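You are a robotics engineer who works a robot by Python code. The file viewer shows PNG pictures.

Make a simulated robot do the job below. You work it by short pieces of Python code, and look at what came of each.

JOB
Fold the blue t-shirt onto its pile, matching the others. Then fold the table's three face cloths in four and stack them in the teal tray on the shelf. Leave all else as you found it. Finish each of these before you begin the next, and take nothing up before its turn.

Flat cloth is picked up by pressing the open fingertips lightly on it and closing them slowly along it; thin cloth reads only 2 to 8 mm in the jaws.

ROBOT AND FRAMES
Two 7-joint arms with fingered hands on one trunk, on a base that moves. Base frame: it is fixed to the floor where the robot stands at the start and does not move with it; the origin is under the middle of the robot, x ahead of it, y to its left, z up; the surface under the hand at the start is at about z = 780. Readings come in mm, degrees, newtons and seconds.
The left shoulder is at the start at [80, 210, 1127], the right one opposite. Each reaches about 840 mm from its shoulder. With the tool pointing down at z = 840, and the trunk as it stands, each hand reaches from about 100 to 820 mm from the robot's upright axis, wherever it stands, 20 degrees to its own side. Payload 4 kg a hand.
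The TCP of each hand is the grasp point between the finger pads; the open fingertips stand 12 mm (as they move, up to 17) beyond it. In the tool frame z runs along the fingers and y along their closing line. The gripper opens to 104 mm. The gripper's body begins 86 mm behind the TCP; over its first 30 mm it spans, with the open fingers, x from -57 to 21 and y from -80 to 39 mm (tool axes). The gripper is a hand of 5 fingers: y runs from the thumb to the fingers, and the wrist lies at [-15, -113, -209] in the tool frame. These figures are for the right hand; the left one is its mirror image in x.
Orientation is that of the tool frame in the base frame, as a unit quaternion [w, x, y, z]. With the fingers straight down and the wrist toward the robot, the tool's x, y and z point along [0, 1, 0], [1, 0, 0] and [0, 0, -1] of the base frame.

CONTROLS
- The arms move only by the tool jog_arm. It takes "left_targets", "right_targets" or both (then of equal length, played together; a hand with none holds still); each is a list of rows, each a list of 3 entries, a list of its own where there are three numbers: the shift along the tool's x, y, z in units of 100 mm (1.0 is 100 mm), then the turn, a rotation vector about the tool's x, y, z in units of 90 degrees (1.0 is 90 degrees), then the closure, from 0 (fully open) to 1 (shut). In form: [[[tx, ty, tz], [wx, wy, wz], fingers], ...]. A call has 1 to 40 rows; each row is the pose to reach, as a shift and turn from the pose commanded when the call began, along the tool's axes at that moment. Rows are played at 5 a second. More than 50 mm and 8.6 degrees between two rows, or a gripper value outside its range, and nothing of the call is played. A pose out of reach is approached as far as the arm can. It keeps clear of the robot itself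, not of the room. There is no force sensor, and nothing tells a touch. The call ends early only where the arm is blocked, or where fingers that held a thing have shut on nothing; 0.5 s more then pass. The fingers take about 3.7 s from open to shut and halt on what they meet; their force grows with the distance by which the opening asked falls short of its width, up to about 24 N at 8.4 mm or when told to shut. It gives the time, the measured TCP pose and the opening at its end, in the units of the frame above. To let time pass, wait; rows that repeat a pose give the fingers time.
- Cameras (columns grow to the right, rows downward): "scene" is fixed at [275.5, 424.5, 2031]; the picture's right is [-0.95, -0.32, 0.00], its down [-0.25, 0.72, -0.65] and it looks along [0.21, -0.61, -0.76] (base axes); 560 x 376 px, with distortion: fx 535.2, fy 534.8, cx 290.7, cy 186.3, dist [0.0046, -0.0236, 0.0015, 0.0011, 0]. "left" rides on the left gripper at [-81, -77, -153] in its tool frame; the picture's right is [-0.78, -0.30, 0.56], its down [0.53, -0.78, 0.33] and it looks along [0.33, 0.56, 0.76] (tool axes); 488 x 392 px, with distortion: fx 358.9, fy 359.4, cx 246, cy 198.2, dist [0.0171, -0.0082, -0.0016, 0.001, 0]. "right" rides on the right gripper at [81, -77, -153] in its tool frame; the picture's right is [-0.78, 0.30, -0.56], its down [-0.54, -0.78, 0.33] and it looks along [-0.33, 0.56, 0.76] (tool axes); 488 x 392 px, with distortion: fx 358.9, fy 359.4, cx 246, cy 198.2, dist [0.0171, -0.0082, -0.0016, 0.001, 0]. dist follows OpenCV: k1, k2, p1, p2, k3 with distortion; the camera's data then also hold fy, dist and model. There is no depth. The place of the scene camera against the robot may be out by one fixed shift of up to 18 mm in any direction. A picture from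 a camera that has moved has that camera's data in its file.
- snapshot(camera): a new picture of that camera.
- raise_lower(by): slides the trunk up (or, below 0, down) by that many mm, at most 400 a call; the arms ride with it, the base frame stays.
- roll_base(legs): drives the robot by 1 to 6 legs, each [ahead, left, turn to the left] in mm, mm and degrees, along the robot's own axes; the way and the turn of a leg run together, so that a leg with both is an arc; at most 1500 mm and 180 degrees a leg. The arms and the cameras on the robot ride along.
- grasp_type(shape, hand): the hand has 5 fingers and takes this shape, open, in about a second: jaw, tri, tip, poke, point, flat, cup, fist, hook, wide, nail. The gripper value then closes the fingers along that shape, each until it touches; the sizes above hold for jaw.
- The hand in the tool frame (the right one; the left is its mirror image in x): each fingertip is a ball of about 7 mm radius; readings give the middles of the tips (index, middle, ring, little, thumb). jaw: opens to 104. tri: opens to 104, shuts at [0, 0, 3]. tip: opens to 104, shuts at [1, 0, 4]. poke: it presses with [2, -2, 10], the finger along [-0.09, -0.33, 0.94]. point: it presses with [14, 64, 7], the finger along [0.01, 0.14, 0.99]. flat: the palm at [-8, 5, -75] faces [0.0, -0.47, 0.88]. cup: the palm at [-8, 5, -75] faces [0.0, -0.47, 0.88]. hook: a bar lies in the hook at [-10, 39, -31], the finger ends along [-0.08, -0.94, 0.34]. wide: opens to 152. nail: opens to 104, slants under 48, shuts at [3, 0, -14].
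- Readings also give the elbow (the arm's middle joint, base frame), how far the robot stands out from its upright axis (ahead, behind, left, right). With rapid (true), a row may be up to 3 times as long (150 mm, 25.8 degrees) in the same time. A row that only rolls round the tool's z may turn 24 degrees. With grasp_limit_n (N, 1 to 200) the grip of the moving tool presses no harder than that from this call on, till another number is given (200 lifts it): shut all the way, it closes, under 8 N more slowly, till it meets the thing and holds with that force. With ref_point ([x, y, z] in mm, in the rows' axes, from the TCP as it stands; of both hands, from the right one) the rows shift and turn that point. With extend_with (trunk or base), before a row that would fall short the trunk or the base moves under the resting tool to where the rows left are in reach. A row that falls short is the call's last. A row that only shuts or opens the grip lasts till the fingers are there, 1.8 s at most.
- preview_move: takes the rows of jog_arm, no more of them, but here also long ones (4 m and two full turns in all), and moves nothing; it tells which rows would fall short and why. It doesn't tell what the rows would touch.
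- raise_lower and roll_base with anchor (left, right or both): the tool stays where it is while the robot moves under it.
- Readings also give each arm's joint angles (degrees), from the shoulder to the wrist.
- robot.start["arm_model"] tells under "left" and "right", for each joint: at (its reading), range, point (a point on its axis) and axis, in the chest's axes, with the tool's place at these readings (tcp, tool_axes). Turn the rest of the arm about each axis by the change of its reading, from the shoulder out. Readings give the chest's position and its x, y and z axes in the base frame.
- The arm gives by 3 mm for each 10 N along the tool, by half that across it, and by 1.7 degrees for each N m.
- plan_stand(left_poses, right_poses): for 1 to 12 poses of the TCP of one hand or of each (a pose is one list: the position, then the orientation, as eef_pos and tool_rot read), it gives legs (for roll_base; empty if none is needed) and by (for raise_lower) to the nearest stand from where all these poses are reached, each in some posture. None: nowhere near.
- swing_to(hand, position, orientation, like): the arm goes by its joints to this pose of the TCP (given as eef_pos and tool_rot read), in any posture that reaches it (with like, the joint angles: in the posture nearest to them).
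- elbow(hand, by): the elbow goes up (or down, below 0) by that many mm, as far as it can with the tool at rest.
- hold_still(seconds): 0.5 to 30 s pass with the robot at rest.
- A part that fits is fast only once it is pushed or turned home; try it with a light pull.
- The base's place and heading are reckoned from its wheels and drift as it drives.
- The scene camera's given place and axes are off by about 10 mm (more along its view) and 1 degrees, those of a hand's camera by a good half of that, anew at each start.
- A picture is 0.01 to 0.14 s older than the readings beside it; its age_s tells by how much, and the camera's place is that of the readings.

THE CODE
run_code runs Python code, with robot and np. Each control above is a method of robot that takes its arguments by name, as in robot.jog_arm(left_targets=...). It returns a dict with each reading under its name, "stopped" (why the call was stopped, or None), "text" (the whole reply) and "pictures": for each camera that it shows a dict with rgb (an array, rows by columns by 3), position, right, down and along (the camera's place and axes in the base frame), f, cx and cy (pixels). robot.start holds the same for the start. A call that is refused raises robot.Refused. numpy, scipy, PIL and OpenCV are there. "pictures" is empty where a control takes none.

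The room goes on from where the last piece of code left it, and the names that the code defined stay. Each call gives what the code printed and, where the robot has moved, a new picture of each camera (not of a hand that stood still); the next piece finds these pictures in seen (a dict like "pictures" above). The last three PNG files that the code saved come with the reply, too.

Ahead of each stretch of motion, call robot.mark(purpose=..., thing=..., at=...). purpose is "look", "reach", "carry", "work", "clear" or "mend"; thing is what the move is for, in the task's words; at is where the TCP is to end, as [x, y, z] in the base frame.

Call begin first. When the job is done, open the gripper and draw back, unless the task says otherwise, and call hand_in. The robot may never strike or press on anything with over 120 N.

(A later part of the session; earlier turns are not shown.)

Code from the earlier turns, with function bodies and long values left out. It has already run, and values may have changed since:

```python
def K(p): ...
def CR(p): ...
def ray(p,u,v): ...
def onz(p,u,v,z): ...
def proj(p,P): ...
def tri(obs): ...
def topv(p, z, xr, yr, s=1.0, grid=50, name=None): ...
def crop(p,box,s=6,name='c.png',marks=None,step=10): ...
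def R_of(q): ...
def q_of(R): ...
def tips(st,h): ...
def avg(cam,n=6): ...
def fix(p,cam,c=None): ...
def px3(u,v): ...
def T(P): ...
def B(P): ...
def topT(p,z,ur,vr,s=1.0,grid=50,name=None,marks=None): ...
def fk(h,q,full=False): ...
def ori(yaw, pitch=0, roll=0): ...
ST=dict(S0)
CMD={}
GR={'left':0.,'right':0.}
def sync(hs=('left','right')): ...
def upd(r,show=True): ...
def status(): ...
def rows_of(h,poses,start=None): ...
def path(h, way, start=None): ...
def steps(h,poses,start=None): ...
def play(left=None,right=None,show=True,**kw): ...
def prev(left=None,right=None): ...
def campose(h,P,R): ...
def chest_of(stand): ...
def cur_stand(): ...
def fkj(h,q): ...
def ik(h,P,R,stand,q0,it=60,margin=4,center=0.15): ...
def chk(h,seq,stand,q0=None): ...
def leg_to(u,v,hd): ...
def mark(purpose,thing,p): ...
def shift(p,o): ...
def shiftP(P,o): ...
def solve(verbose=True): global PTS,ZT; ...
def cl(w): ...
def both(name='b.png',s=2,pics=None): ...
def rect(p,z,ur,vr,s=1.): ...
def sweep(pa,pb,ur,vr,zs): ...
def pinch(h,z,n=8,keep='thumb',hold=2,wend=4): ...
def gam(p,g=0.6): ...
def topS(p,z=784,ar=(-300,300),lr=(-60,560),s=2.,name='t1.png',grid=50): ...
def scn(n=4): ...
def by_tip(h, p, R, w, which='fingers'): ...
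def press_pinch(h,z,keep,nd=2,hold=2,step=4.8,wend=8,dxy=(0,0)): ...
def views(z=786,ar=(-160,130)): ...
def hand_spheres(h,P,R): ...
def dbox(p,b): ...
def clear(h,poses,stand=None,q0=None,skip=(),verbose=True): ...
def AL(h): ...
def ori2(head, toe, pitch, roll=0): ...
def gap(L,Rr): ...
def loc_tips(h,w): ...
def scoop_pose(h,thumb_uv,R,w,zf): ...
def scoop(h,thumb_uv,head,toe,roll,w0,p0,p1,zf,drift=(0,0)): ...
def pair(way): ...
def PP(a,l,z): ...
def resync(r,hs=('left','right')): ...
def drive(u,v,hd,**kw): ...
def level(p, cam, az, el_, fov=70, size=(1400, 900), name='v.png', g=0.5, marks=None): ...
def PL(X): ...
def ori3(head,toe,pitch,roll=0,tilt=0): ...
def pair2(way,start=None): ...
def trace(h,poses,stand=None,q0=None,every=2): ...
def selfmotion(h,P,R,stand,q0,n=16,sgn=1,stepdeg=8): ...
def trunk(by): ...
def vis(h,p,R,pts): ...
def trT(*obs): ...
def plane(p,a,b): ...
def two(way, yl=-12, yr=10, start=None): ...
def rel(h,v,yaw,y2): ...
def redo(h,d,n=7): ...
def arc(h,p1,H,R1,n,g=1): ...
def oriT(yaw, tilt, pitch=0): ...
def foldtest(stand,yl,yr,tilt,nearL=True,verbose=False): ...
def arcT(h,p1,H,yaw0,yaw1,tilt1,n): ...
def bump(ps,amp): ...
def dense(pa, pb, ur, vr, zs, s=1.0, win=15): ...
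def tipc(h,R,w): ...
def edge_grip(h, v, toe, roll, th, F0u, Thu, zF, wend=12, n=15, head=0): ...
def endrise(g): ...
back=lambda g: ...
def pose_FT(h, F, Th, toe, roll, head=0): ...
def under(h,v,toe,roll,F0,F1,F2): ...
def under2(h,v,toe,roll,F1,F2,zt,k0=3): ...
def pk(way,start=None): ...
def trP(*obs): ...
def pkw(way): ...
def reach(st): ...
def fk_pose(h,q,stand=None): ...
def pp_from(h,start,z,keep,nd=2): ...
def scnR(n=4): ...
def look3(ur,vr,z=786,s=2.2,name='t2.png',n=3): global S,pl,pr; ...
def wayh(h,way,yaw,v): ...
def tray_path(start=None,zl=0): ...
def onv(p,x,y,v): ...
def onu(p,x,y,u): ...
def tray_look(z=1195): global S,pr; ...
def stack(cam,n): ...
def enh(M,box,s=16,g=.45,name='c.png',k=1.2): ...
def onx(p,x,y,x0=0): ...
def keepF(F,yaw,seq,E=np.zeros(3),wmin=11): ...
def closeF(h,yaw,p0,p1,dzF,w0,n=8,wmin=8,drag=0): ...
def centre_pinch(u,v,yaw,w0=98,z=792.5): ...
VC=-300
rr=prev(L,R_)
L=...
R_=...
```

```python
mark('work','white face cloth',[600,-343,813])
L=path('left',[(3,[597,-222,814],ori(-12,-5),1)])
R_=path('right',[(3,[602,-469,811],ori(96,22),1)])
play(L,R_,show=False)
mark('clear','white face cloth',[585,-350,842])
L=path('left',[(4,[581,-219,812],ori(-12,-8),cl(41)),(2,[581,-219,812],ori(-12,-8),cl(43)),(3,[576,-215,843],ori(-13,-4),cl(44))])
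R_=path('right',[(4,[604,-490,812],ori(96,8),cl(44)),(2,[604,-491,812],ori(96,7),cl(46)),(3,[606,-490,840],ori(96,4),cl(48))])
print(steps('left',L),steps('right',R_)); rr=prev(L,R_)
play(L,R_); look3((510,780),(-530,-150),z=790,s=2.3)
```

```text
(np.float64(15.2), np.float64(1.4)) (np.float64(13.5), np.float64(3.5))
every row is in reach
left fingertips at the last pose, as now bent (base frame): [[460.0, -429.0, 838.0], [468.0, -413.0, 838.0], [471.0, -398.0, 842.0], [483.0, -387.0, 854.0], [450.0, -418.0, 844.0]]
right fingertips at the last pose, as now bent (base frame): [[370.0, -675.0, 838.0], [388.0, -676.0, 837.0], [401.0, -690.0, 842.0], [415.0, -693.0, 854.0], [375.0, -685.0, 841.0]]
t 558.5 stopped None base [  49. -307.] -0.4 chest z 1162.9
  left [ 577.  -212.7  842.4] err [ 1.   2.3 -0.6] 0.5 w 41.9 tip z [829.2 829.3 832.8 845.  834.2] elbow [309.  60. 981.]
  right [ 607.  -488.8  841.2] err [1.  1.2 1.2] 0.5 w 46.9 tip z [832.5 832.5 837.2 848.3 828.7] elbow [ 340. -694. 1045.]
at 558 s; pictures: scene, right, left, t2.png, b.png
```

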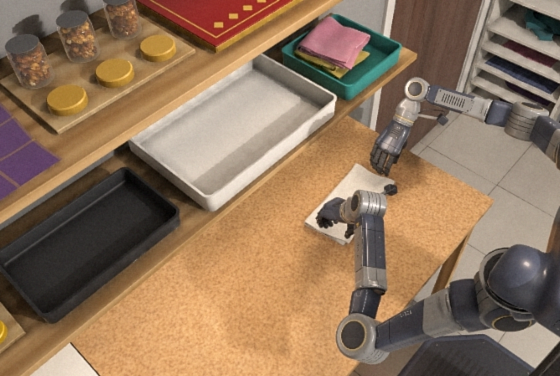

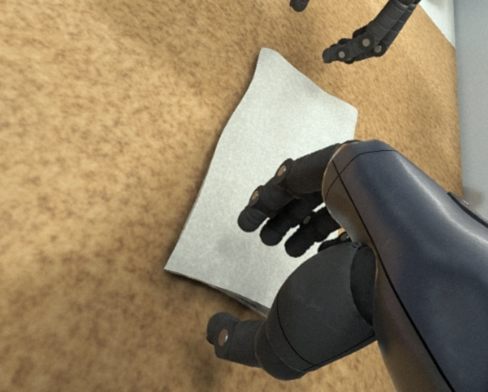

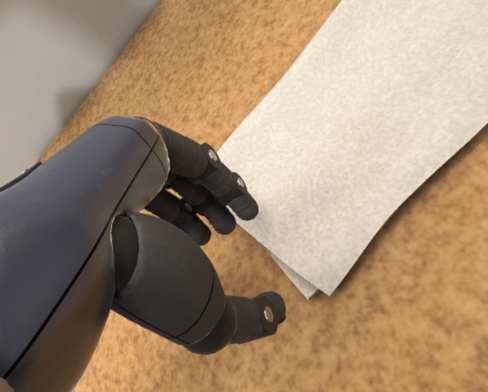

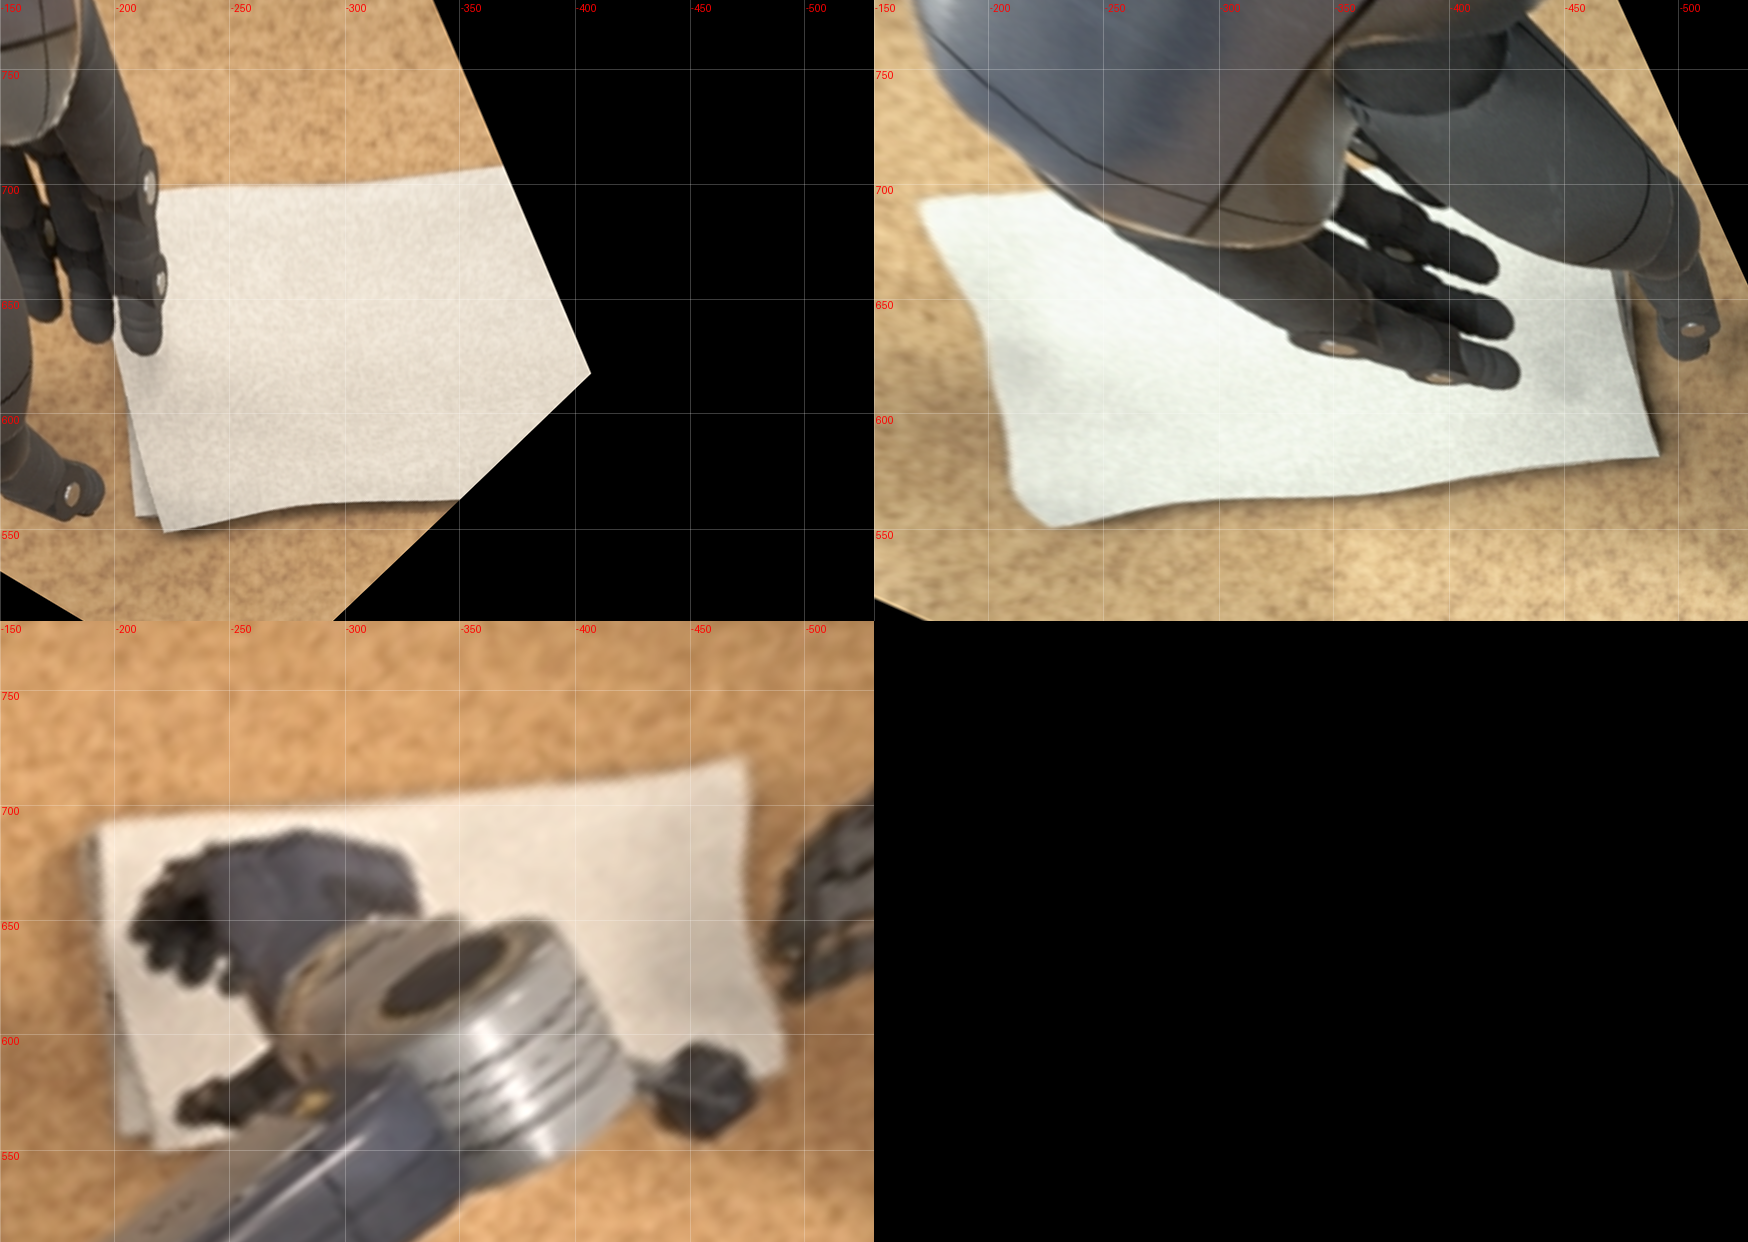

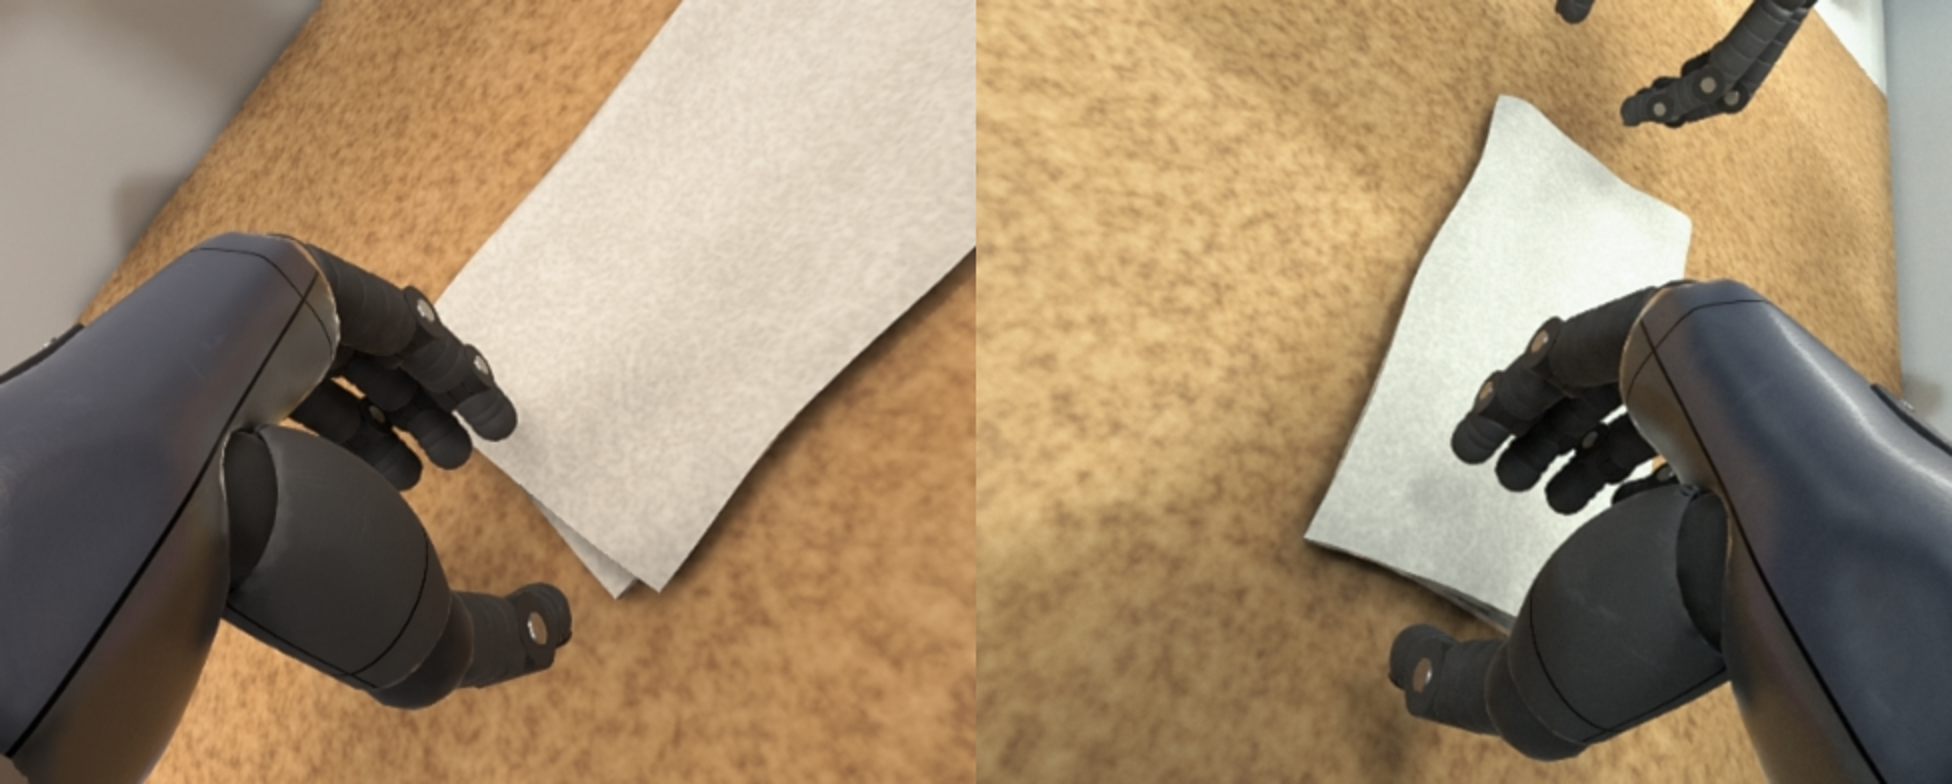

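```python
mark('reach','white face cloth',[631,-339,792.5])
L=path('left',[(7,[533,-148,900],ori(-22,4),cl(44))])
R_=path('right',[(7,[629,-345,832],ori(96,1.5),cl(60))])
sv=(CMD['right'],GR['right']); CMD['right']=R_[-1][:2]; GR['right']=R_[-1][2]
cp=centre_pinch(630.5,-339.5,96,w0=60,z=792.5); CMD['right'],GR['right']=sv
R_=R_+cp[1:]
R_=R_+path('right',[(5,[630.5,-339.5,840],ori(96,3),1)],start=R_[-1])
print(steps('left',L),steps('right',R_),gap(L,R_)); clear('left',L); clear('right',R_)
rr=prev(L,R_)
```

```text
(np.float64(20.8), np.float64(1.7)) (np.float64(31.3), np.float64(0.5)) (94, 30, 0, 2)
left ik err 0.0 {} q [ 61.  57. -83. 113.  45. -71.  24.]
right ik err 0.0 {'shelf': (47, 30, 9), 'table': (22, 11, 0)} q [ 11.  65. -59.  41.  90. -80. -77.]
every row is in reach
left fingertips at the last pose, as now bent (base frame): [[453.0, -362.0, 897.0], [466.0, -351.0, 897.0], [477.0, -339.0, 901.0], [489.0, -328.0, 913.0], [417.0, -318.0, 894.0]]
right fingertips at the last pose, as now bent (base frame): [[456.0, -522.0, 840.0], [473.0, -527.0, 840.0], [489.0, -532.0, 844.0], [504.0, -535.0, 856.0], [444.0, -584.0, 837.0]]
at 558 s; pictures: scene
```

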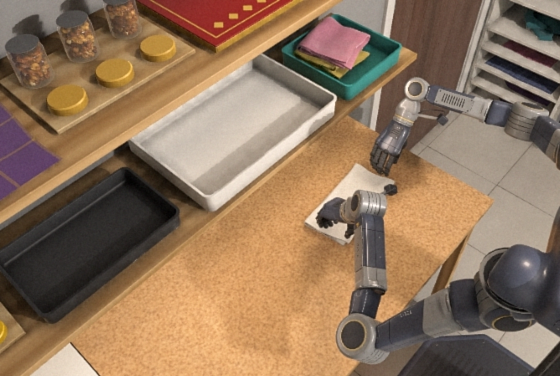

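```python
play(L,R_); look3((510,780),(-530,-150),z=790,s=2.3)
```

```text
t 565.8 stopped None base [  49. -307.] -0.4 chest z 1163.3
  left [ 533.6 -145.   899.1] err [ 0.6  3.  -0.9] 0.6 w 41.9 tip z [889.7 890.1 893.5 906.2 886.8] elbow [229. 118. 981.]
  right [ 630.9 -338.1  842. ] err [0.4 1.4 2. ] 0.5 w 8.1 tip z [831.3 833.  835.5 848.  834.4] elbow [ 392. -607. 1054.]
at 566 s; pictures: scene, right, left, t2.png, b.png
```

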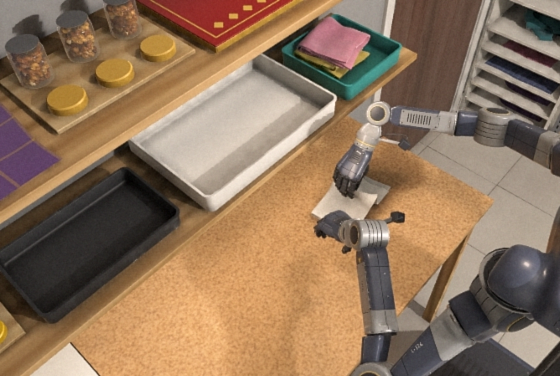

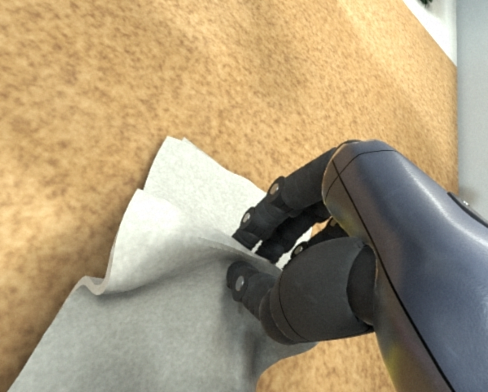

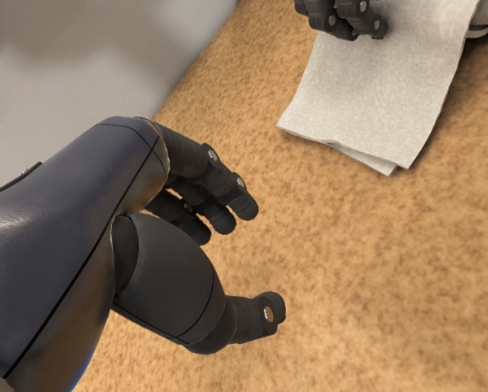

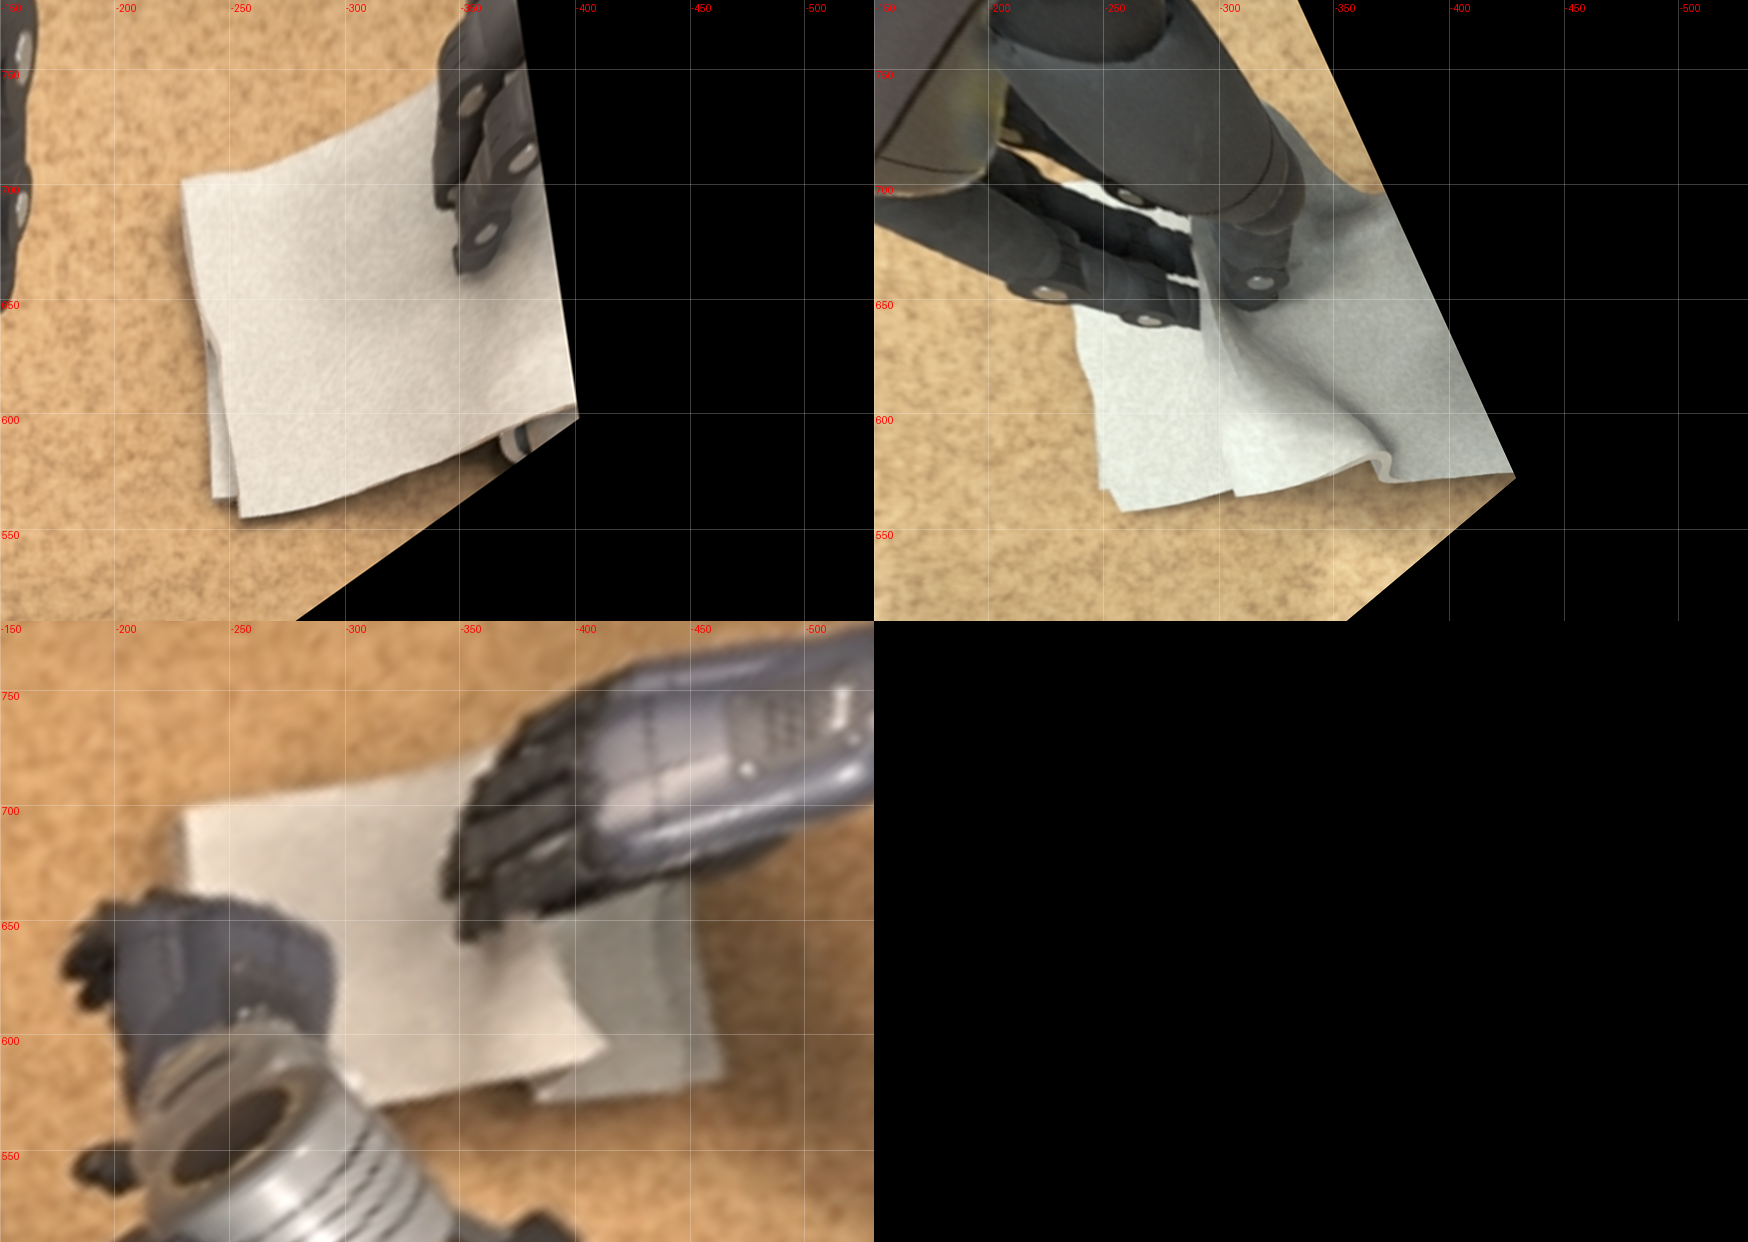

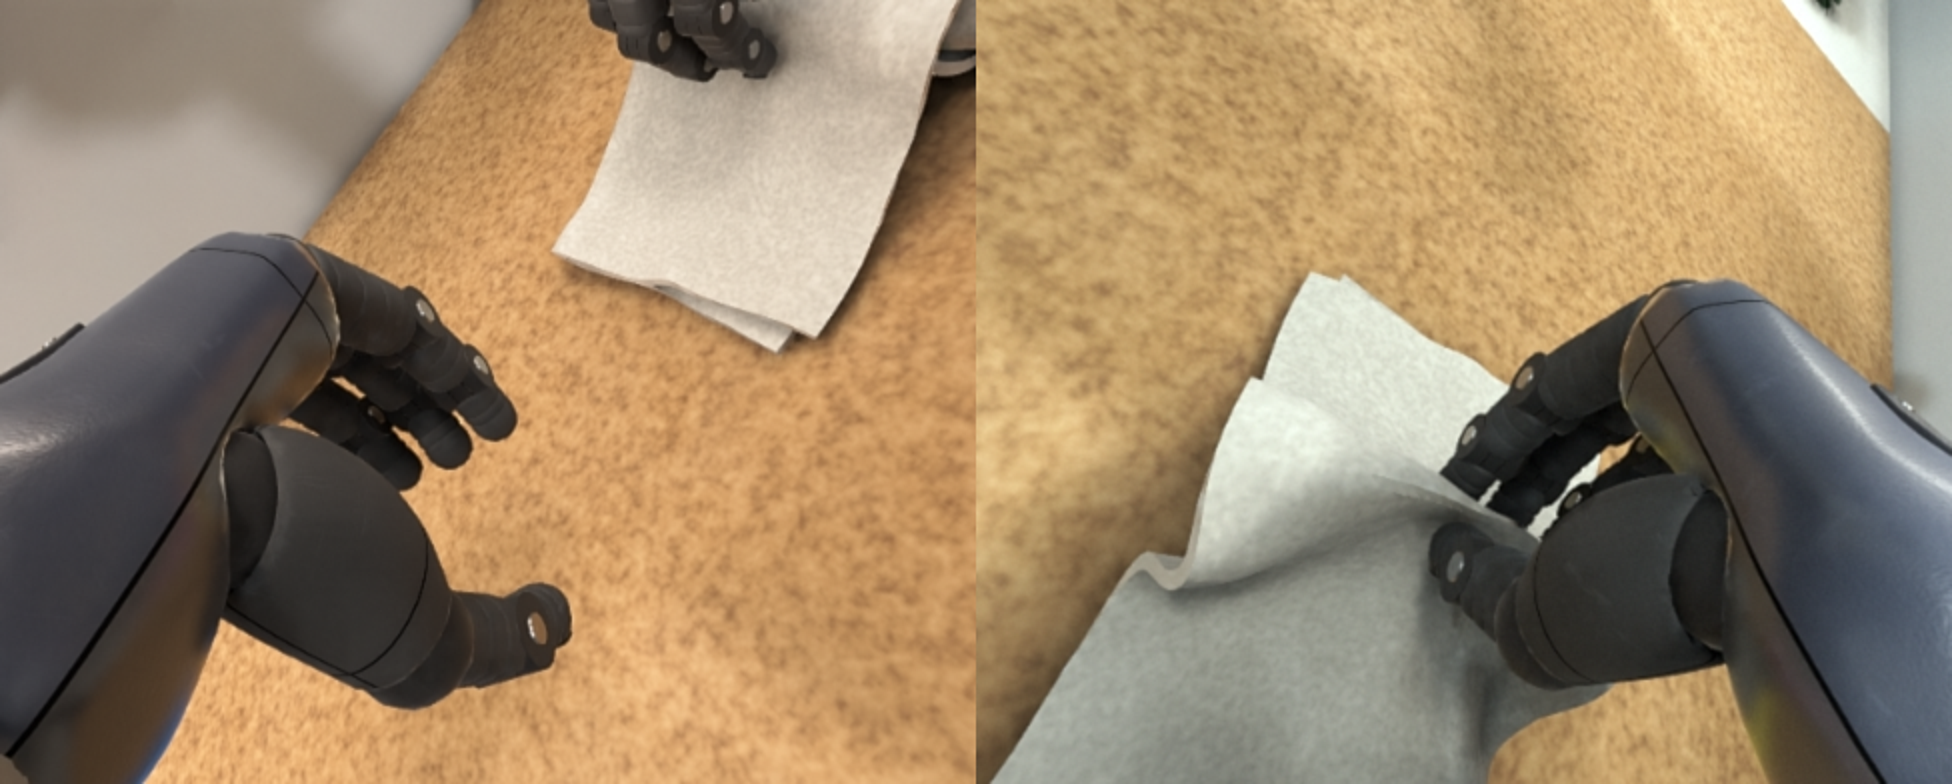

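```python
mark('reach','white face cloth',[633,-348,793])
p=path('right',[(2,[631,-341,829],ori(96,2),1),(5,[632.5,-348,827],ori(96,1),cl(62)),(1,[633,-349,825],ori(96,1),cl(66)),(4,[633,-348.5,793],ori(96,0.7),cl(63))])
play(right=p)
look3((510,780),(-530,-150),z=790,s=2.3)
```

```text
t 568.7 stopped None base [  49. -307.] -0.4 chest z 1163.4
  left [ 533.  -144.9  899.4] err [ 0.   3.1 -0.6] 0.6 w 41.9 tip z [890.  890.4 893.8 906.5 887.1] elbow [229. 118. 981.]
  right [ 633.2 -346.7  796.9] err [0.2 1.8 3.9] 0.6 w 63.3 tip z [786.9 787.  791.2 802.9 785.7] elbow [ 389. -595. 1039.]
at 569 s; pictures: scene, right, t2.png, b.png
```

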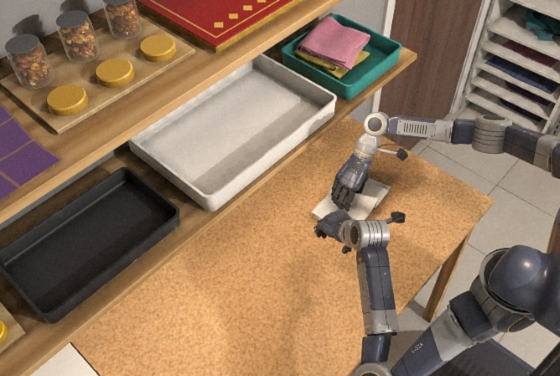

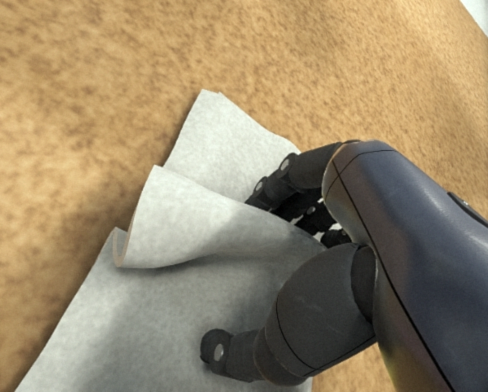

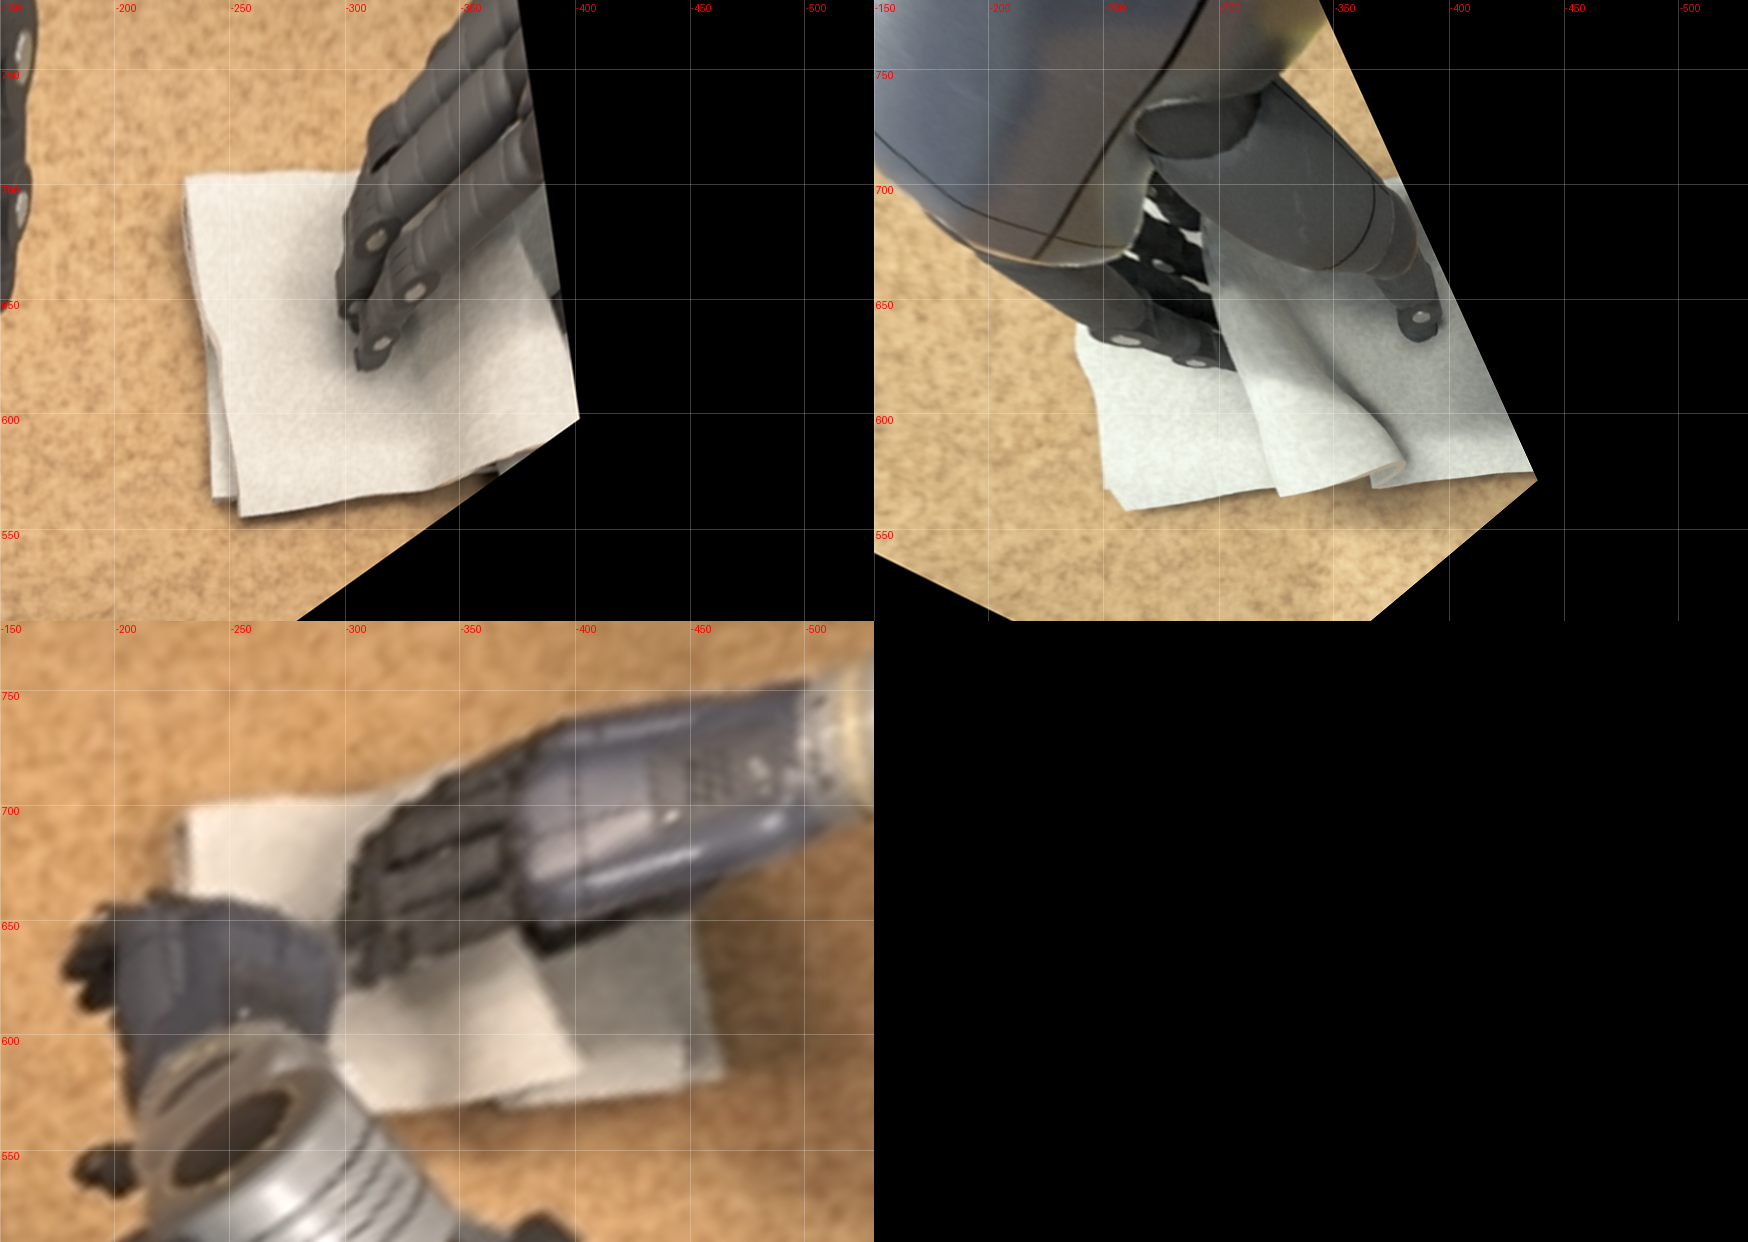

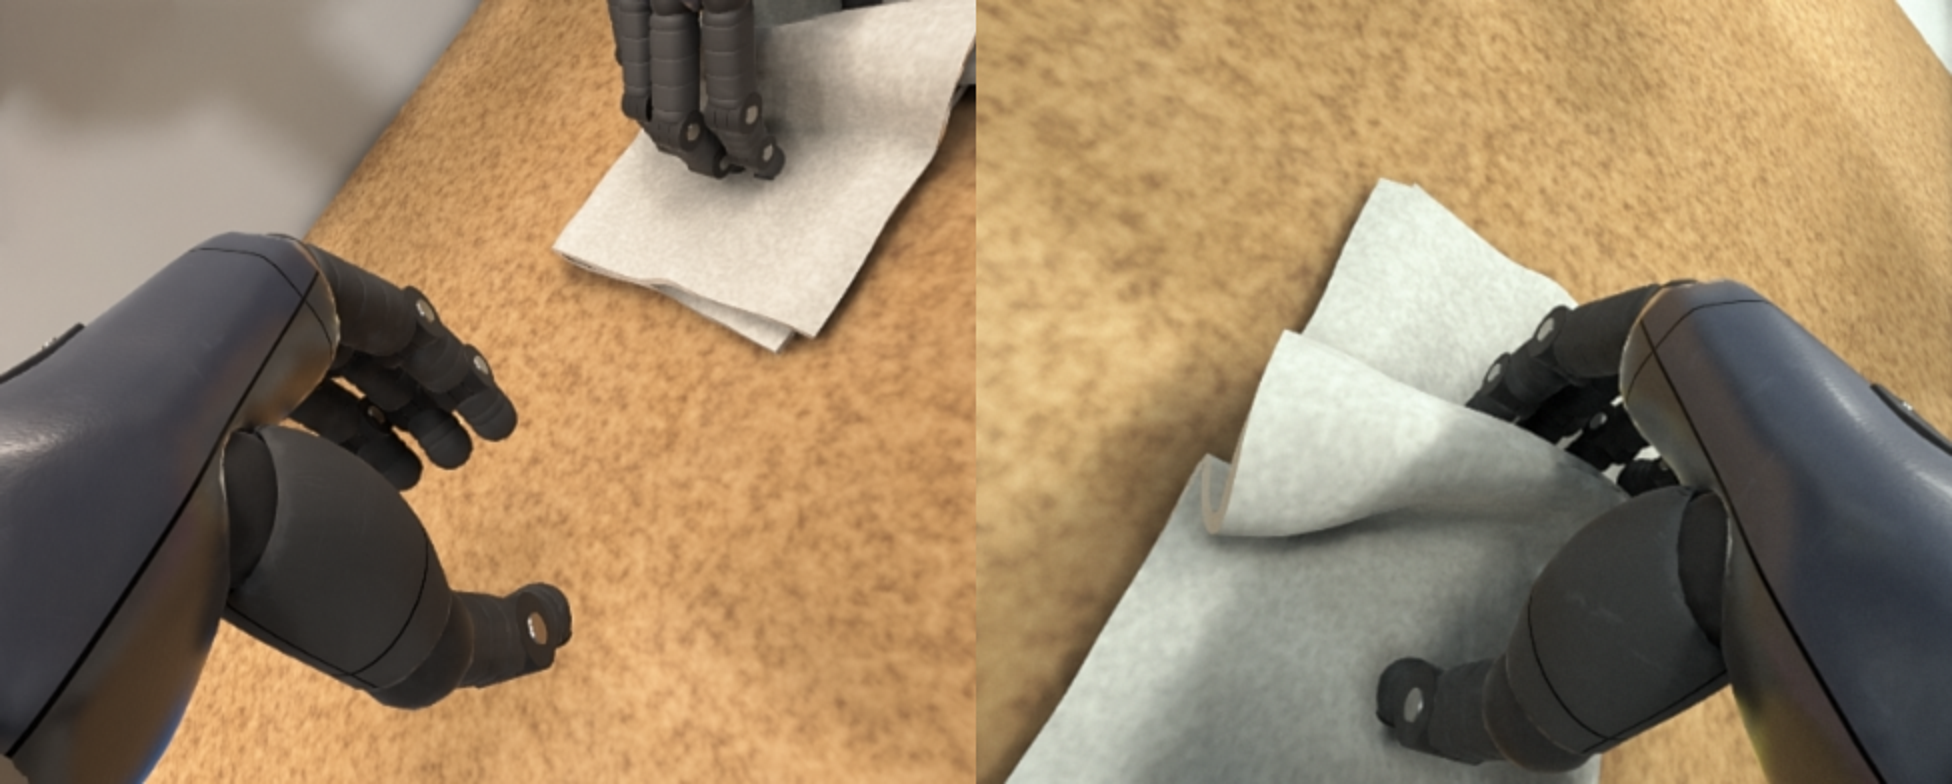

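```python
mark('work','white face cloth',[555,-362,920])
w0=63; m=int(w0//4.9)
c=[(B([633,-348.5,793]),ori(96,0.7+2.3*i/m),cl(w0*(1-i/m))) for i in range(1,m+1)]
c=c+[c[-1]]*2
p=path('right',[(6,[618,-350,872],ori(93,8),1),(5,[552,-362,922],ori(78,12),1)],start=c[-1])
clear('right',c+p); print(gap([(CMD['left'][0],CMD['left'][1],0)],c+p))
rr=prev(right=c+p)
if 'every row' in rr['text']:
    play(right=c); play(right=p)
    pl=fix(avg('left',3),'left'); pr=fix(avg('right',3),'right'); S=scnR(6)
    both('b.png',2,{'left':pl,'right':pr}); crop(gam(S,1.0),(330,140,430,240),10,'c.png')
```

```text
right ik err 0.0 {'shelf': (17, 21, 9), 'table': (23, 1, 0), 'tray_near': (51, 20, 9)} q [ 38.  58. -65.  86.  88. -72. -44.]
(92, 20, 2, 2)
every row is in reach
right fingertips at the last pose, as now bent (base frame): [[388.0, -510.0, 928.0], [402.0, -519.0, 928.0], [416.0, -529.0, 932.0], [428.0, -538.0, 944.0], [350.0, -576.0, 912.0]]
t 571.9 stopped None base [  49. -307.] -0.4 chest z 1163.3
  left [ 533.5 -144.8  899.1] err [ 0.5  3.2 -0.9] 0.6 w 41.9 tip z [889.7 890.1 893.5 906.2 886.8] elbow [230. 118. 981.]
  right [ 634.1 -346.5  796. ] err [1.1 2.  3. ] 0.5 w 16.6 tip z [785.5 786.9 790.2 801.6 788.7] elbow [ 387. -595. 1035.]
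t 574.5 stopped None base [  49. -307.] -0.4 chest z 1163.7
  left [ 533.7 -145.3  899.1] err [ 0.7  2.7 -0.9] 0.6 w 41.9 tip z [889.7 890.1 893.5 906.2 886.8] elbow [229. 118. 981.]
  right [ 551.4 -361.4  923.3] err [-0.6  0.6  1.3] 0.3 w 15.8 tip z [915.3 917.7 918.3 931.2 915.4] elbow [ 314. -712. 1032.]
at 575 s; pictures: scene, right, b.png, c.png
```

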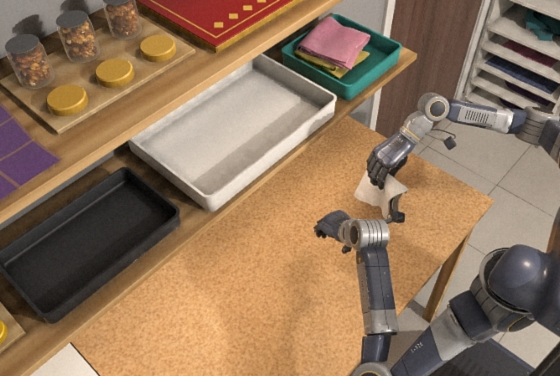

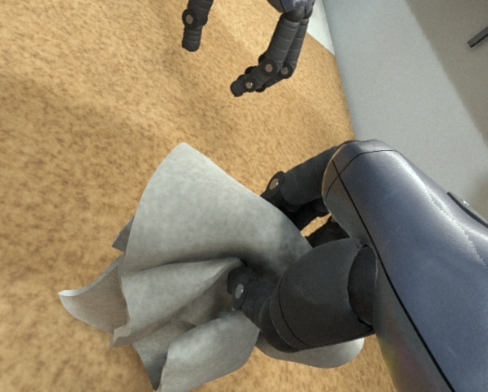

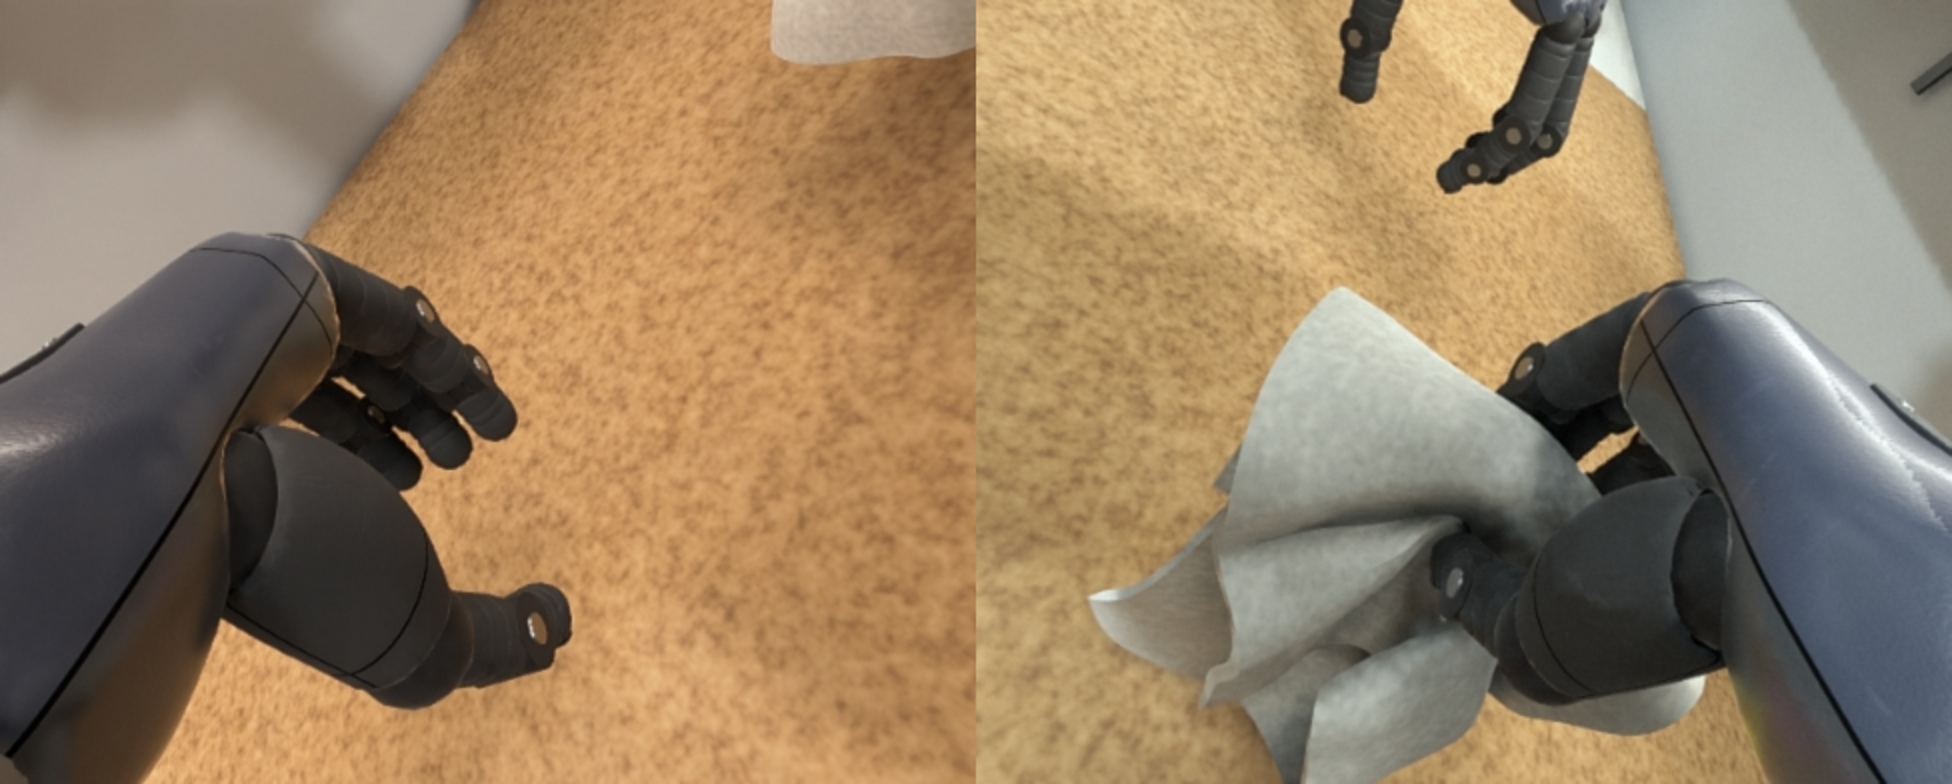

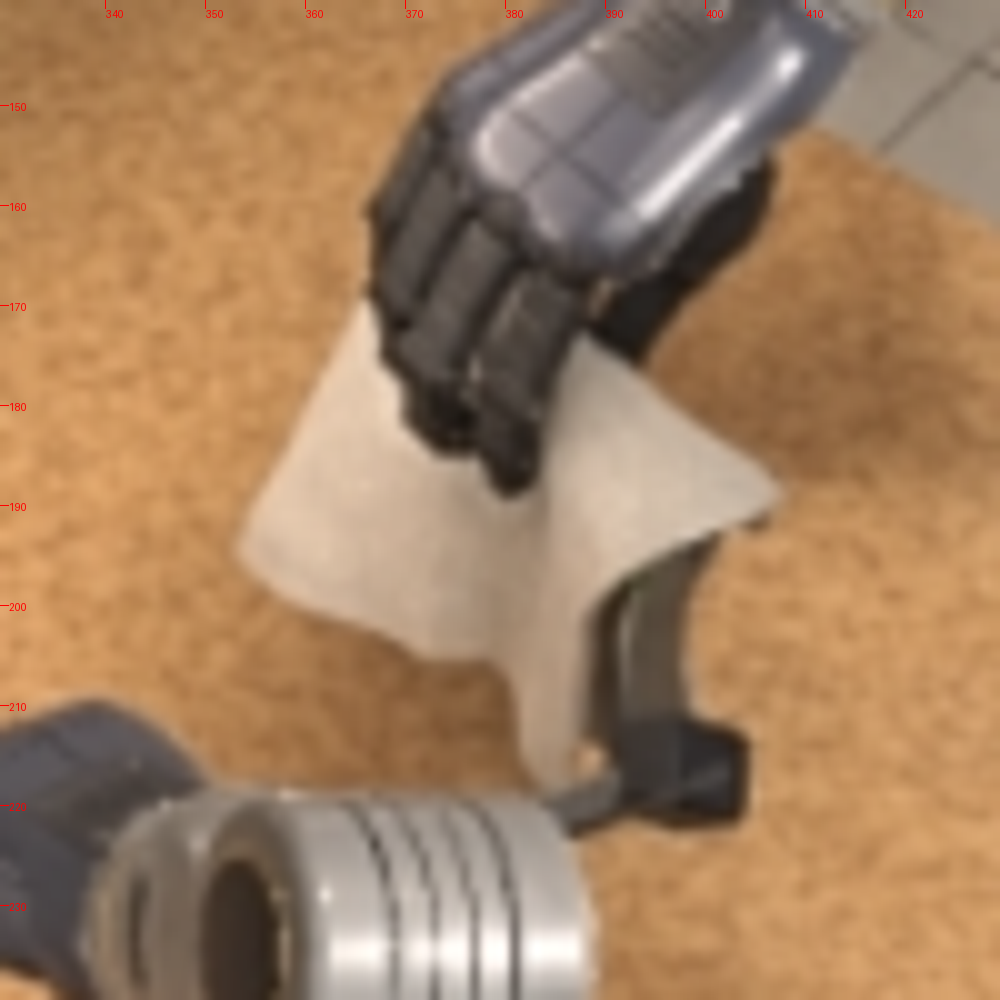

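```python
pr=fix(avg('right',10),'right')
crop(gam(pr,.75),(40,130,380,392),5,'d.png',step=20)
print(ST['right_fingertips'])
for nm,px in dict(cornerA=(57,298),cornerB=(114,352),tip3=(120,243),fold=(183,144),pleat=(168,352)).items():
    print(nm,[T(onz(pr,*px,z)).round() for z in (810,850,890,930)])
```

```text
[[7.3, 15.8, 4.4], [-10.9, 16.6, 2.2], [-28.9, 12.6, 0.8], [-42.7, 12.8, -12.3], [0.1, -5.7, -0.3]]
cornerA [array([ 486., -358.,  810.]), array([ 480., -373.,  850.]), array([ 474., -388.,  890.]), array([ 468., -402.,  930.])]
cornerB [array([ 530., -384.,  810.]), array([ 517., -394.,  850.]), array([ 504., -405.,  890.]), array([ 491., -415.,  930.])]
tip3 [array([ 515., -306.,  810.]), array([ 505., -329.,  850.]), array([ 494., -352.,  890.]), array([ 483., -375.,  930.])]
fold [array([ 552., -170.,  810.]), array([ 536., -215.,  850.]), array([ 519., -259.,  890.]), array([ 503., -304.,  930.])]
pleat [array([ 569., -377.,  810.]), array([ 549., -389.,  850.]), array([ 530., -400.,  890.]), array([ 511., -412.,  930.])]
at 576 s; pictures: d.png
```

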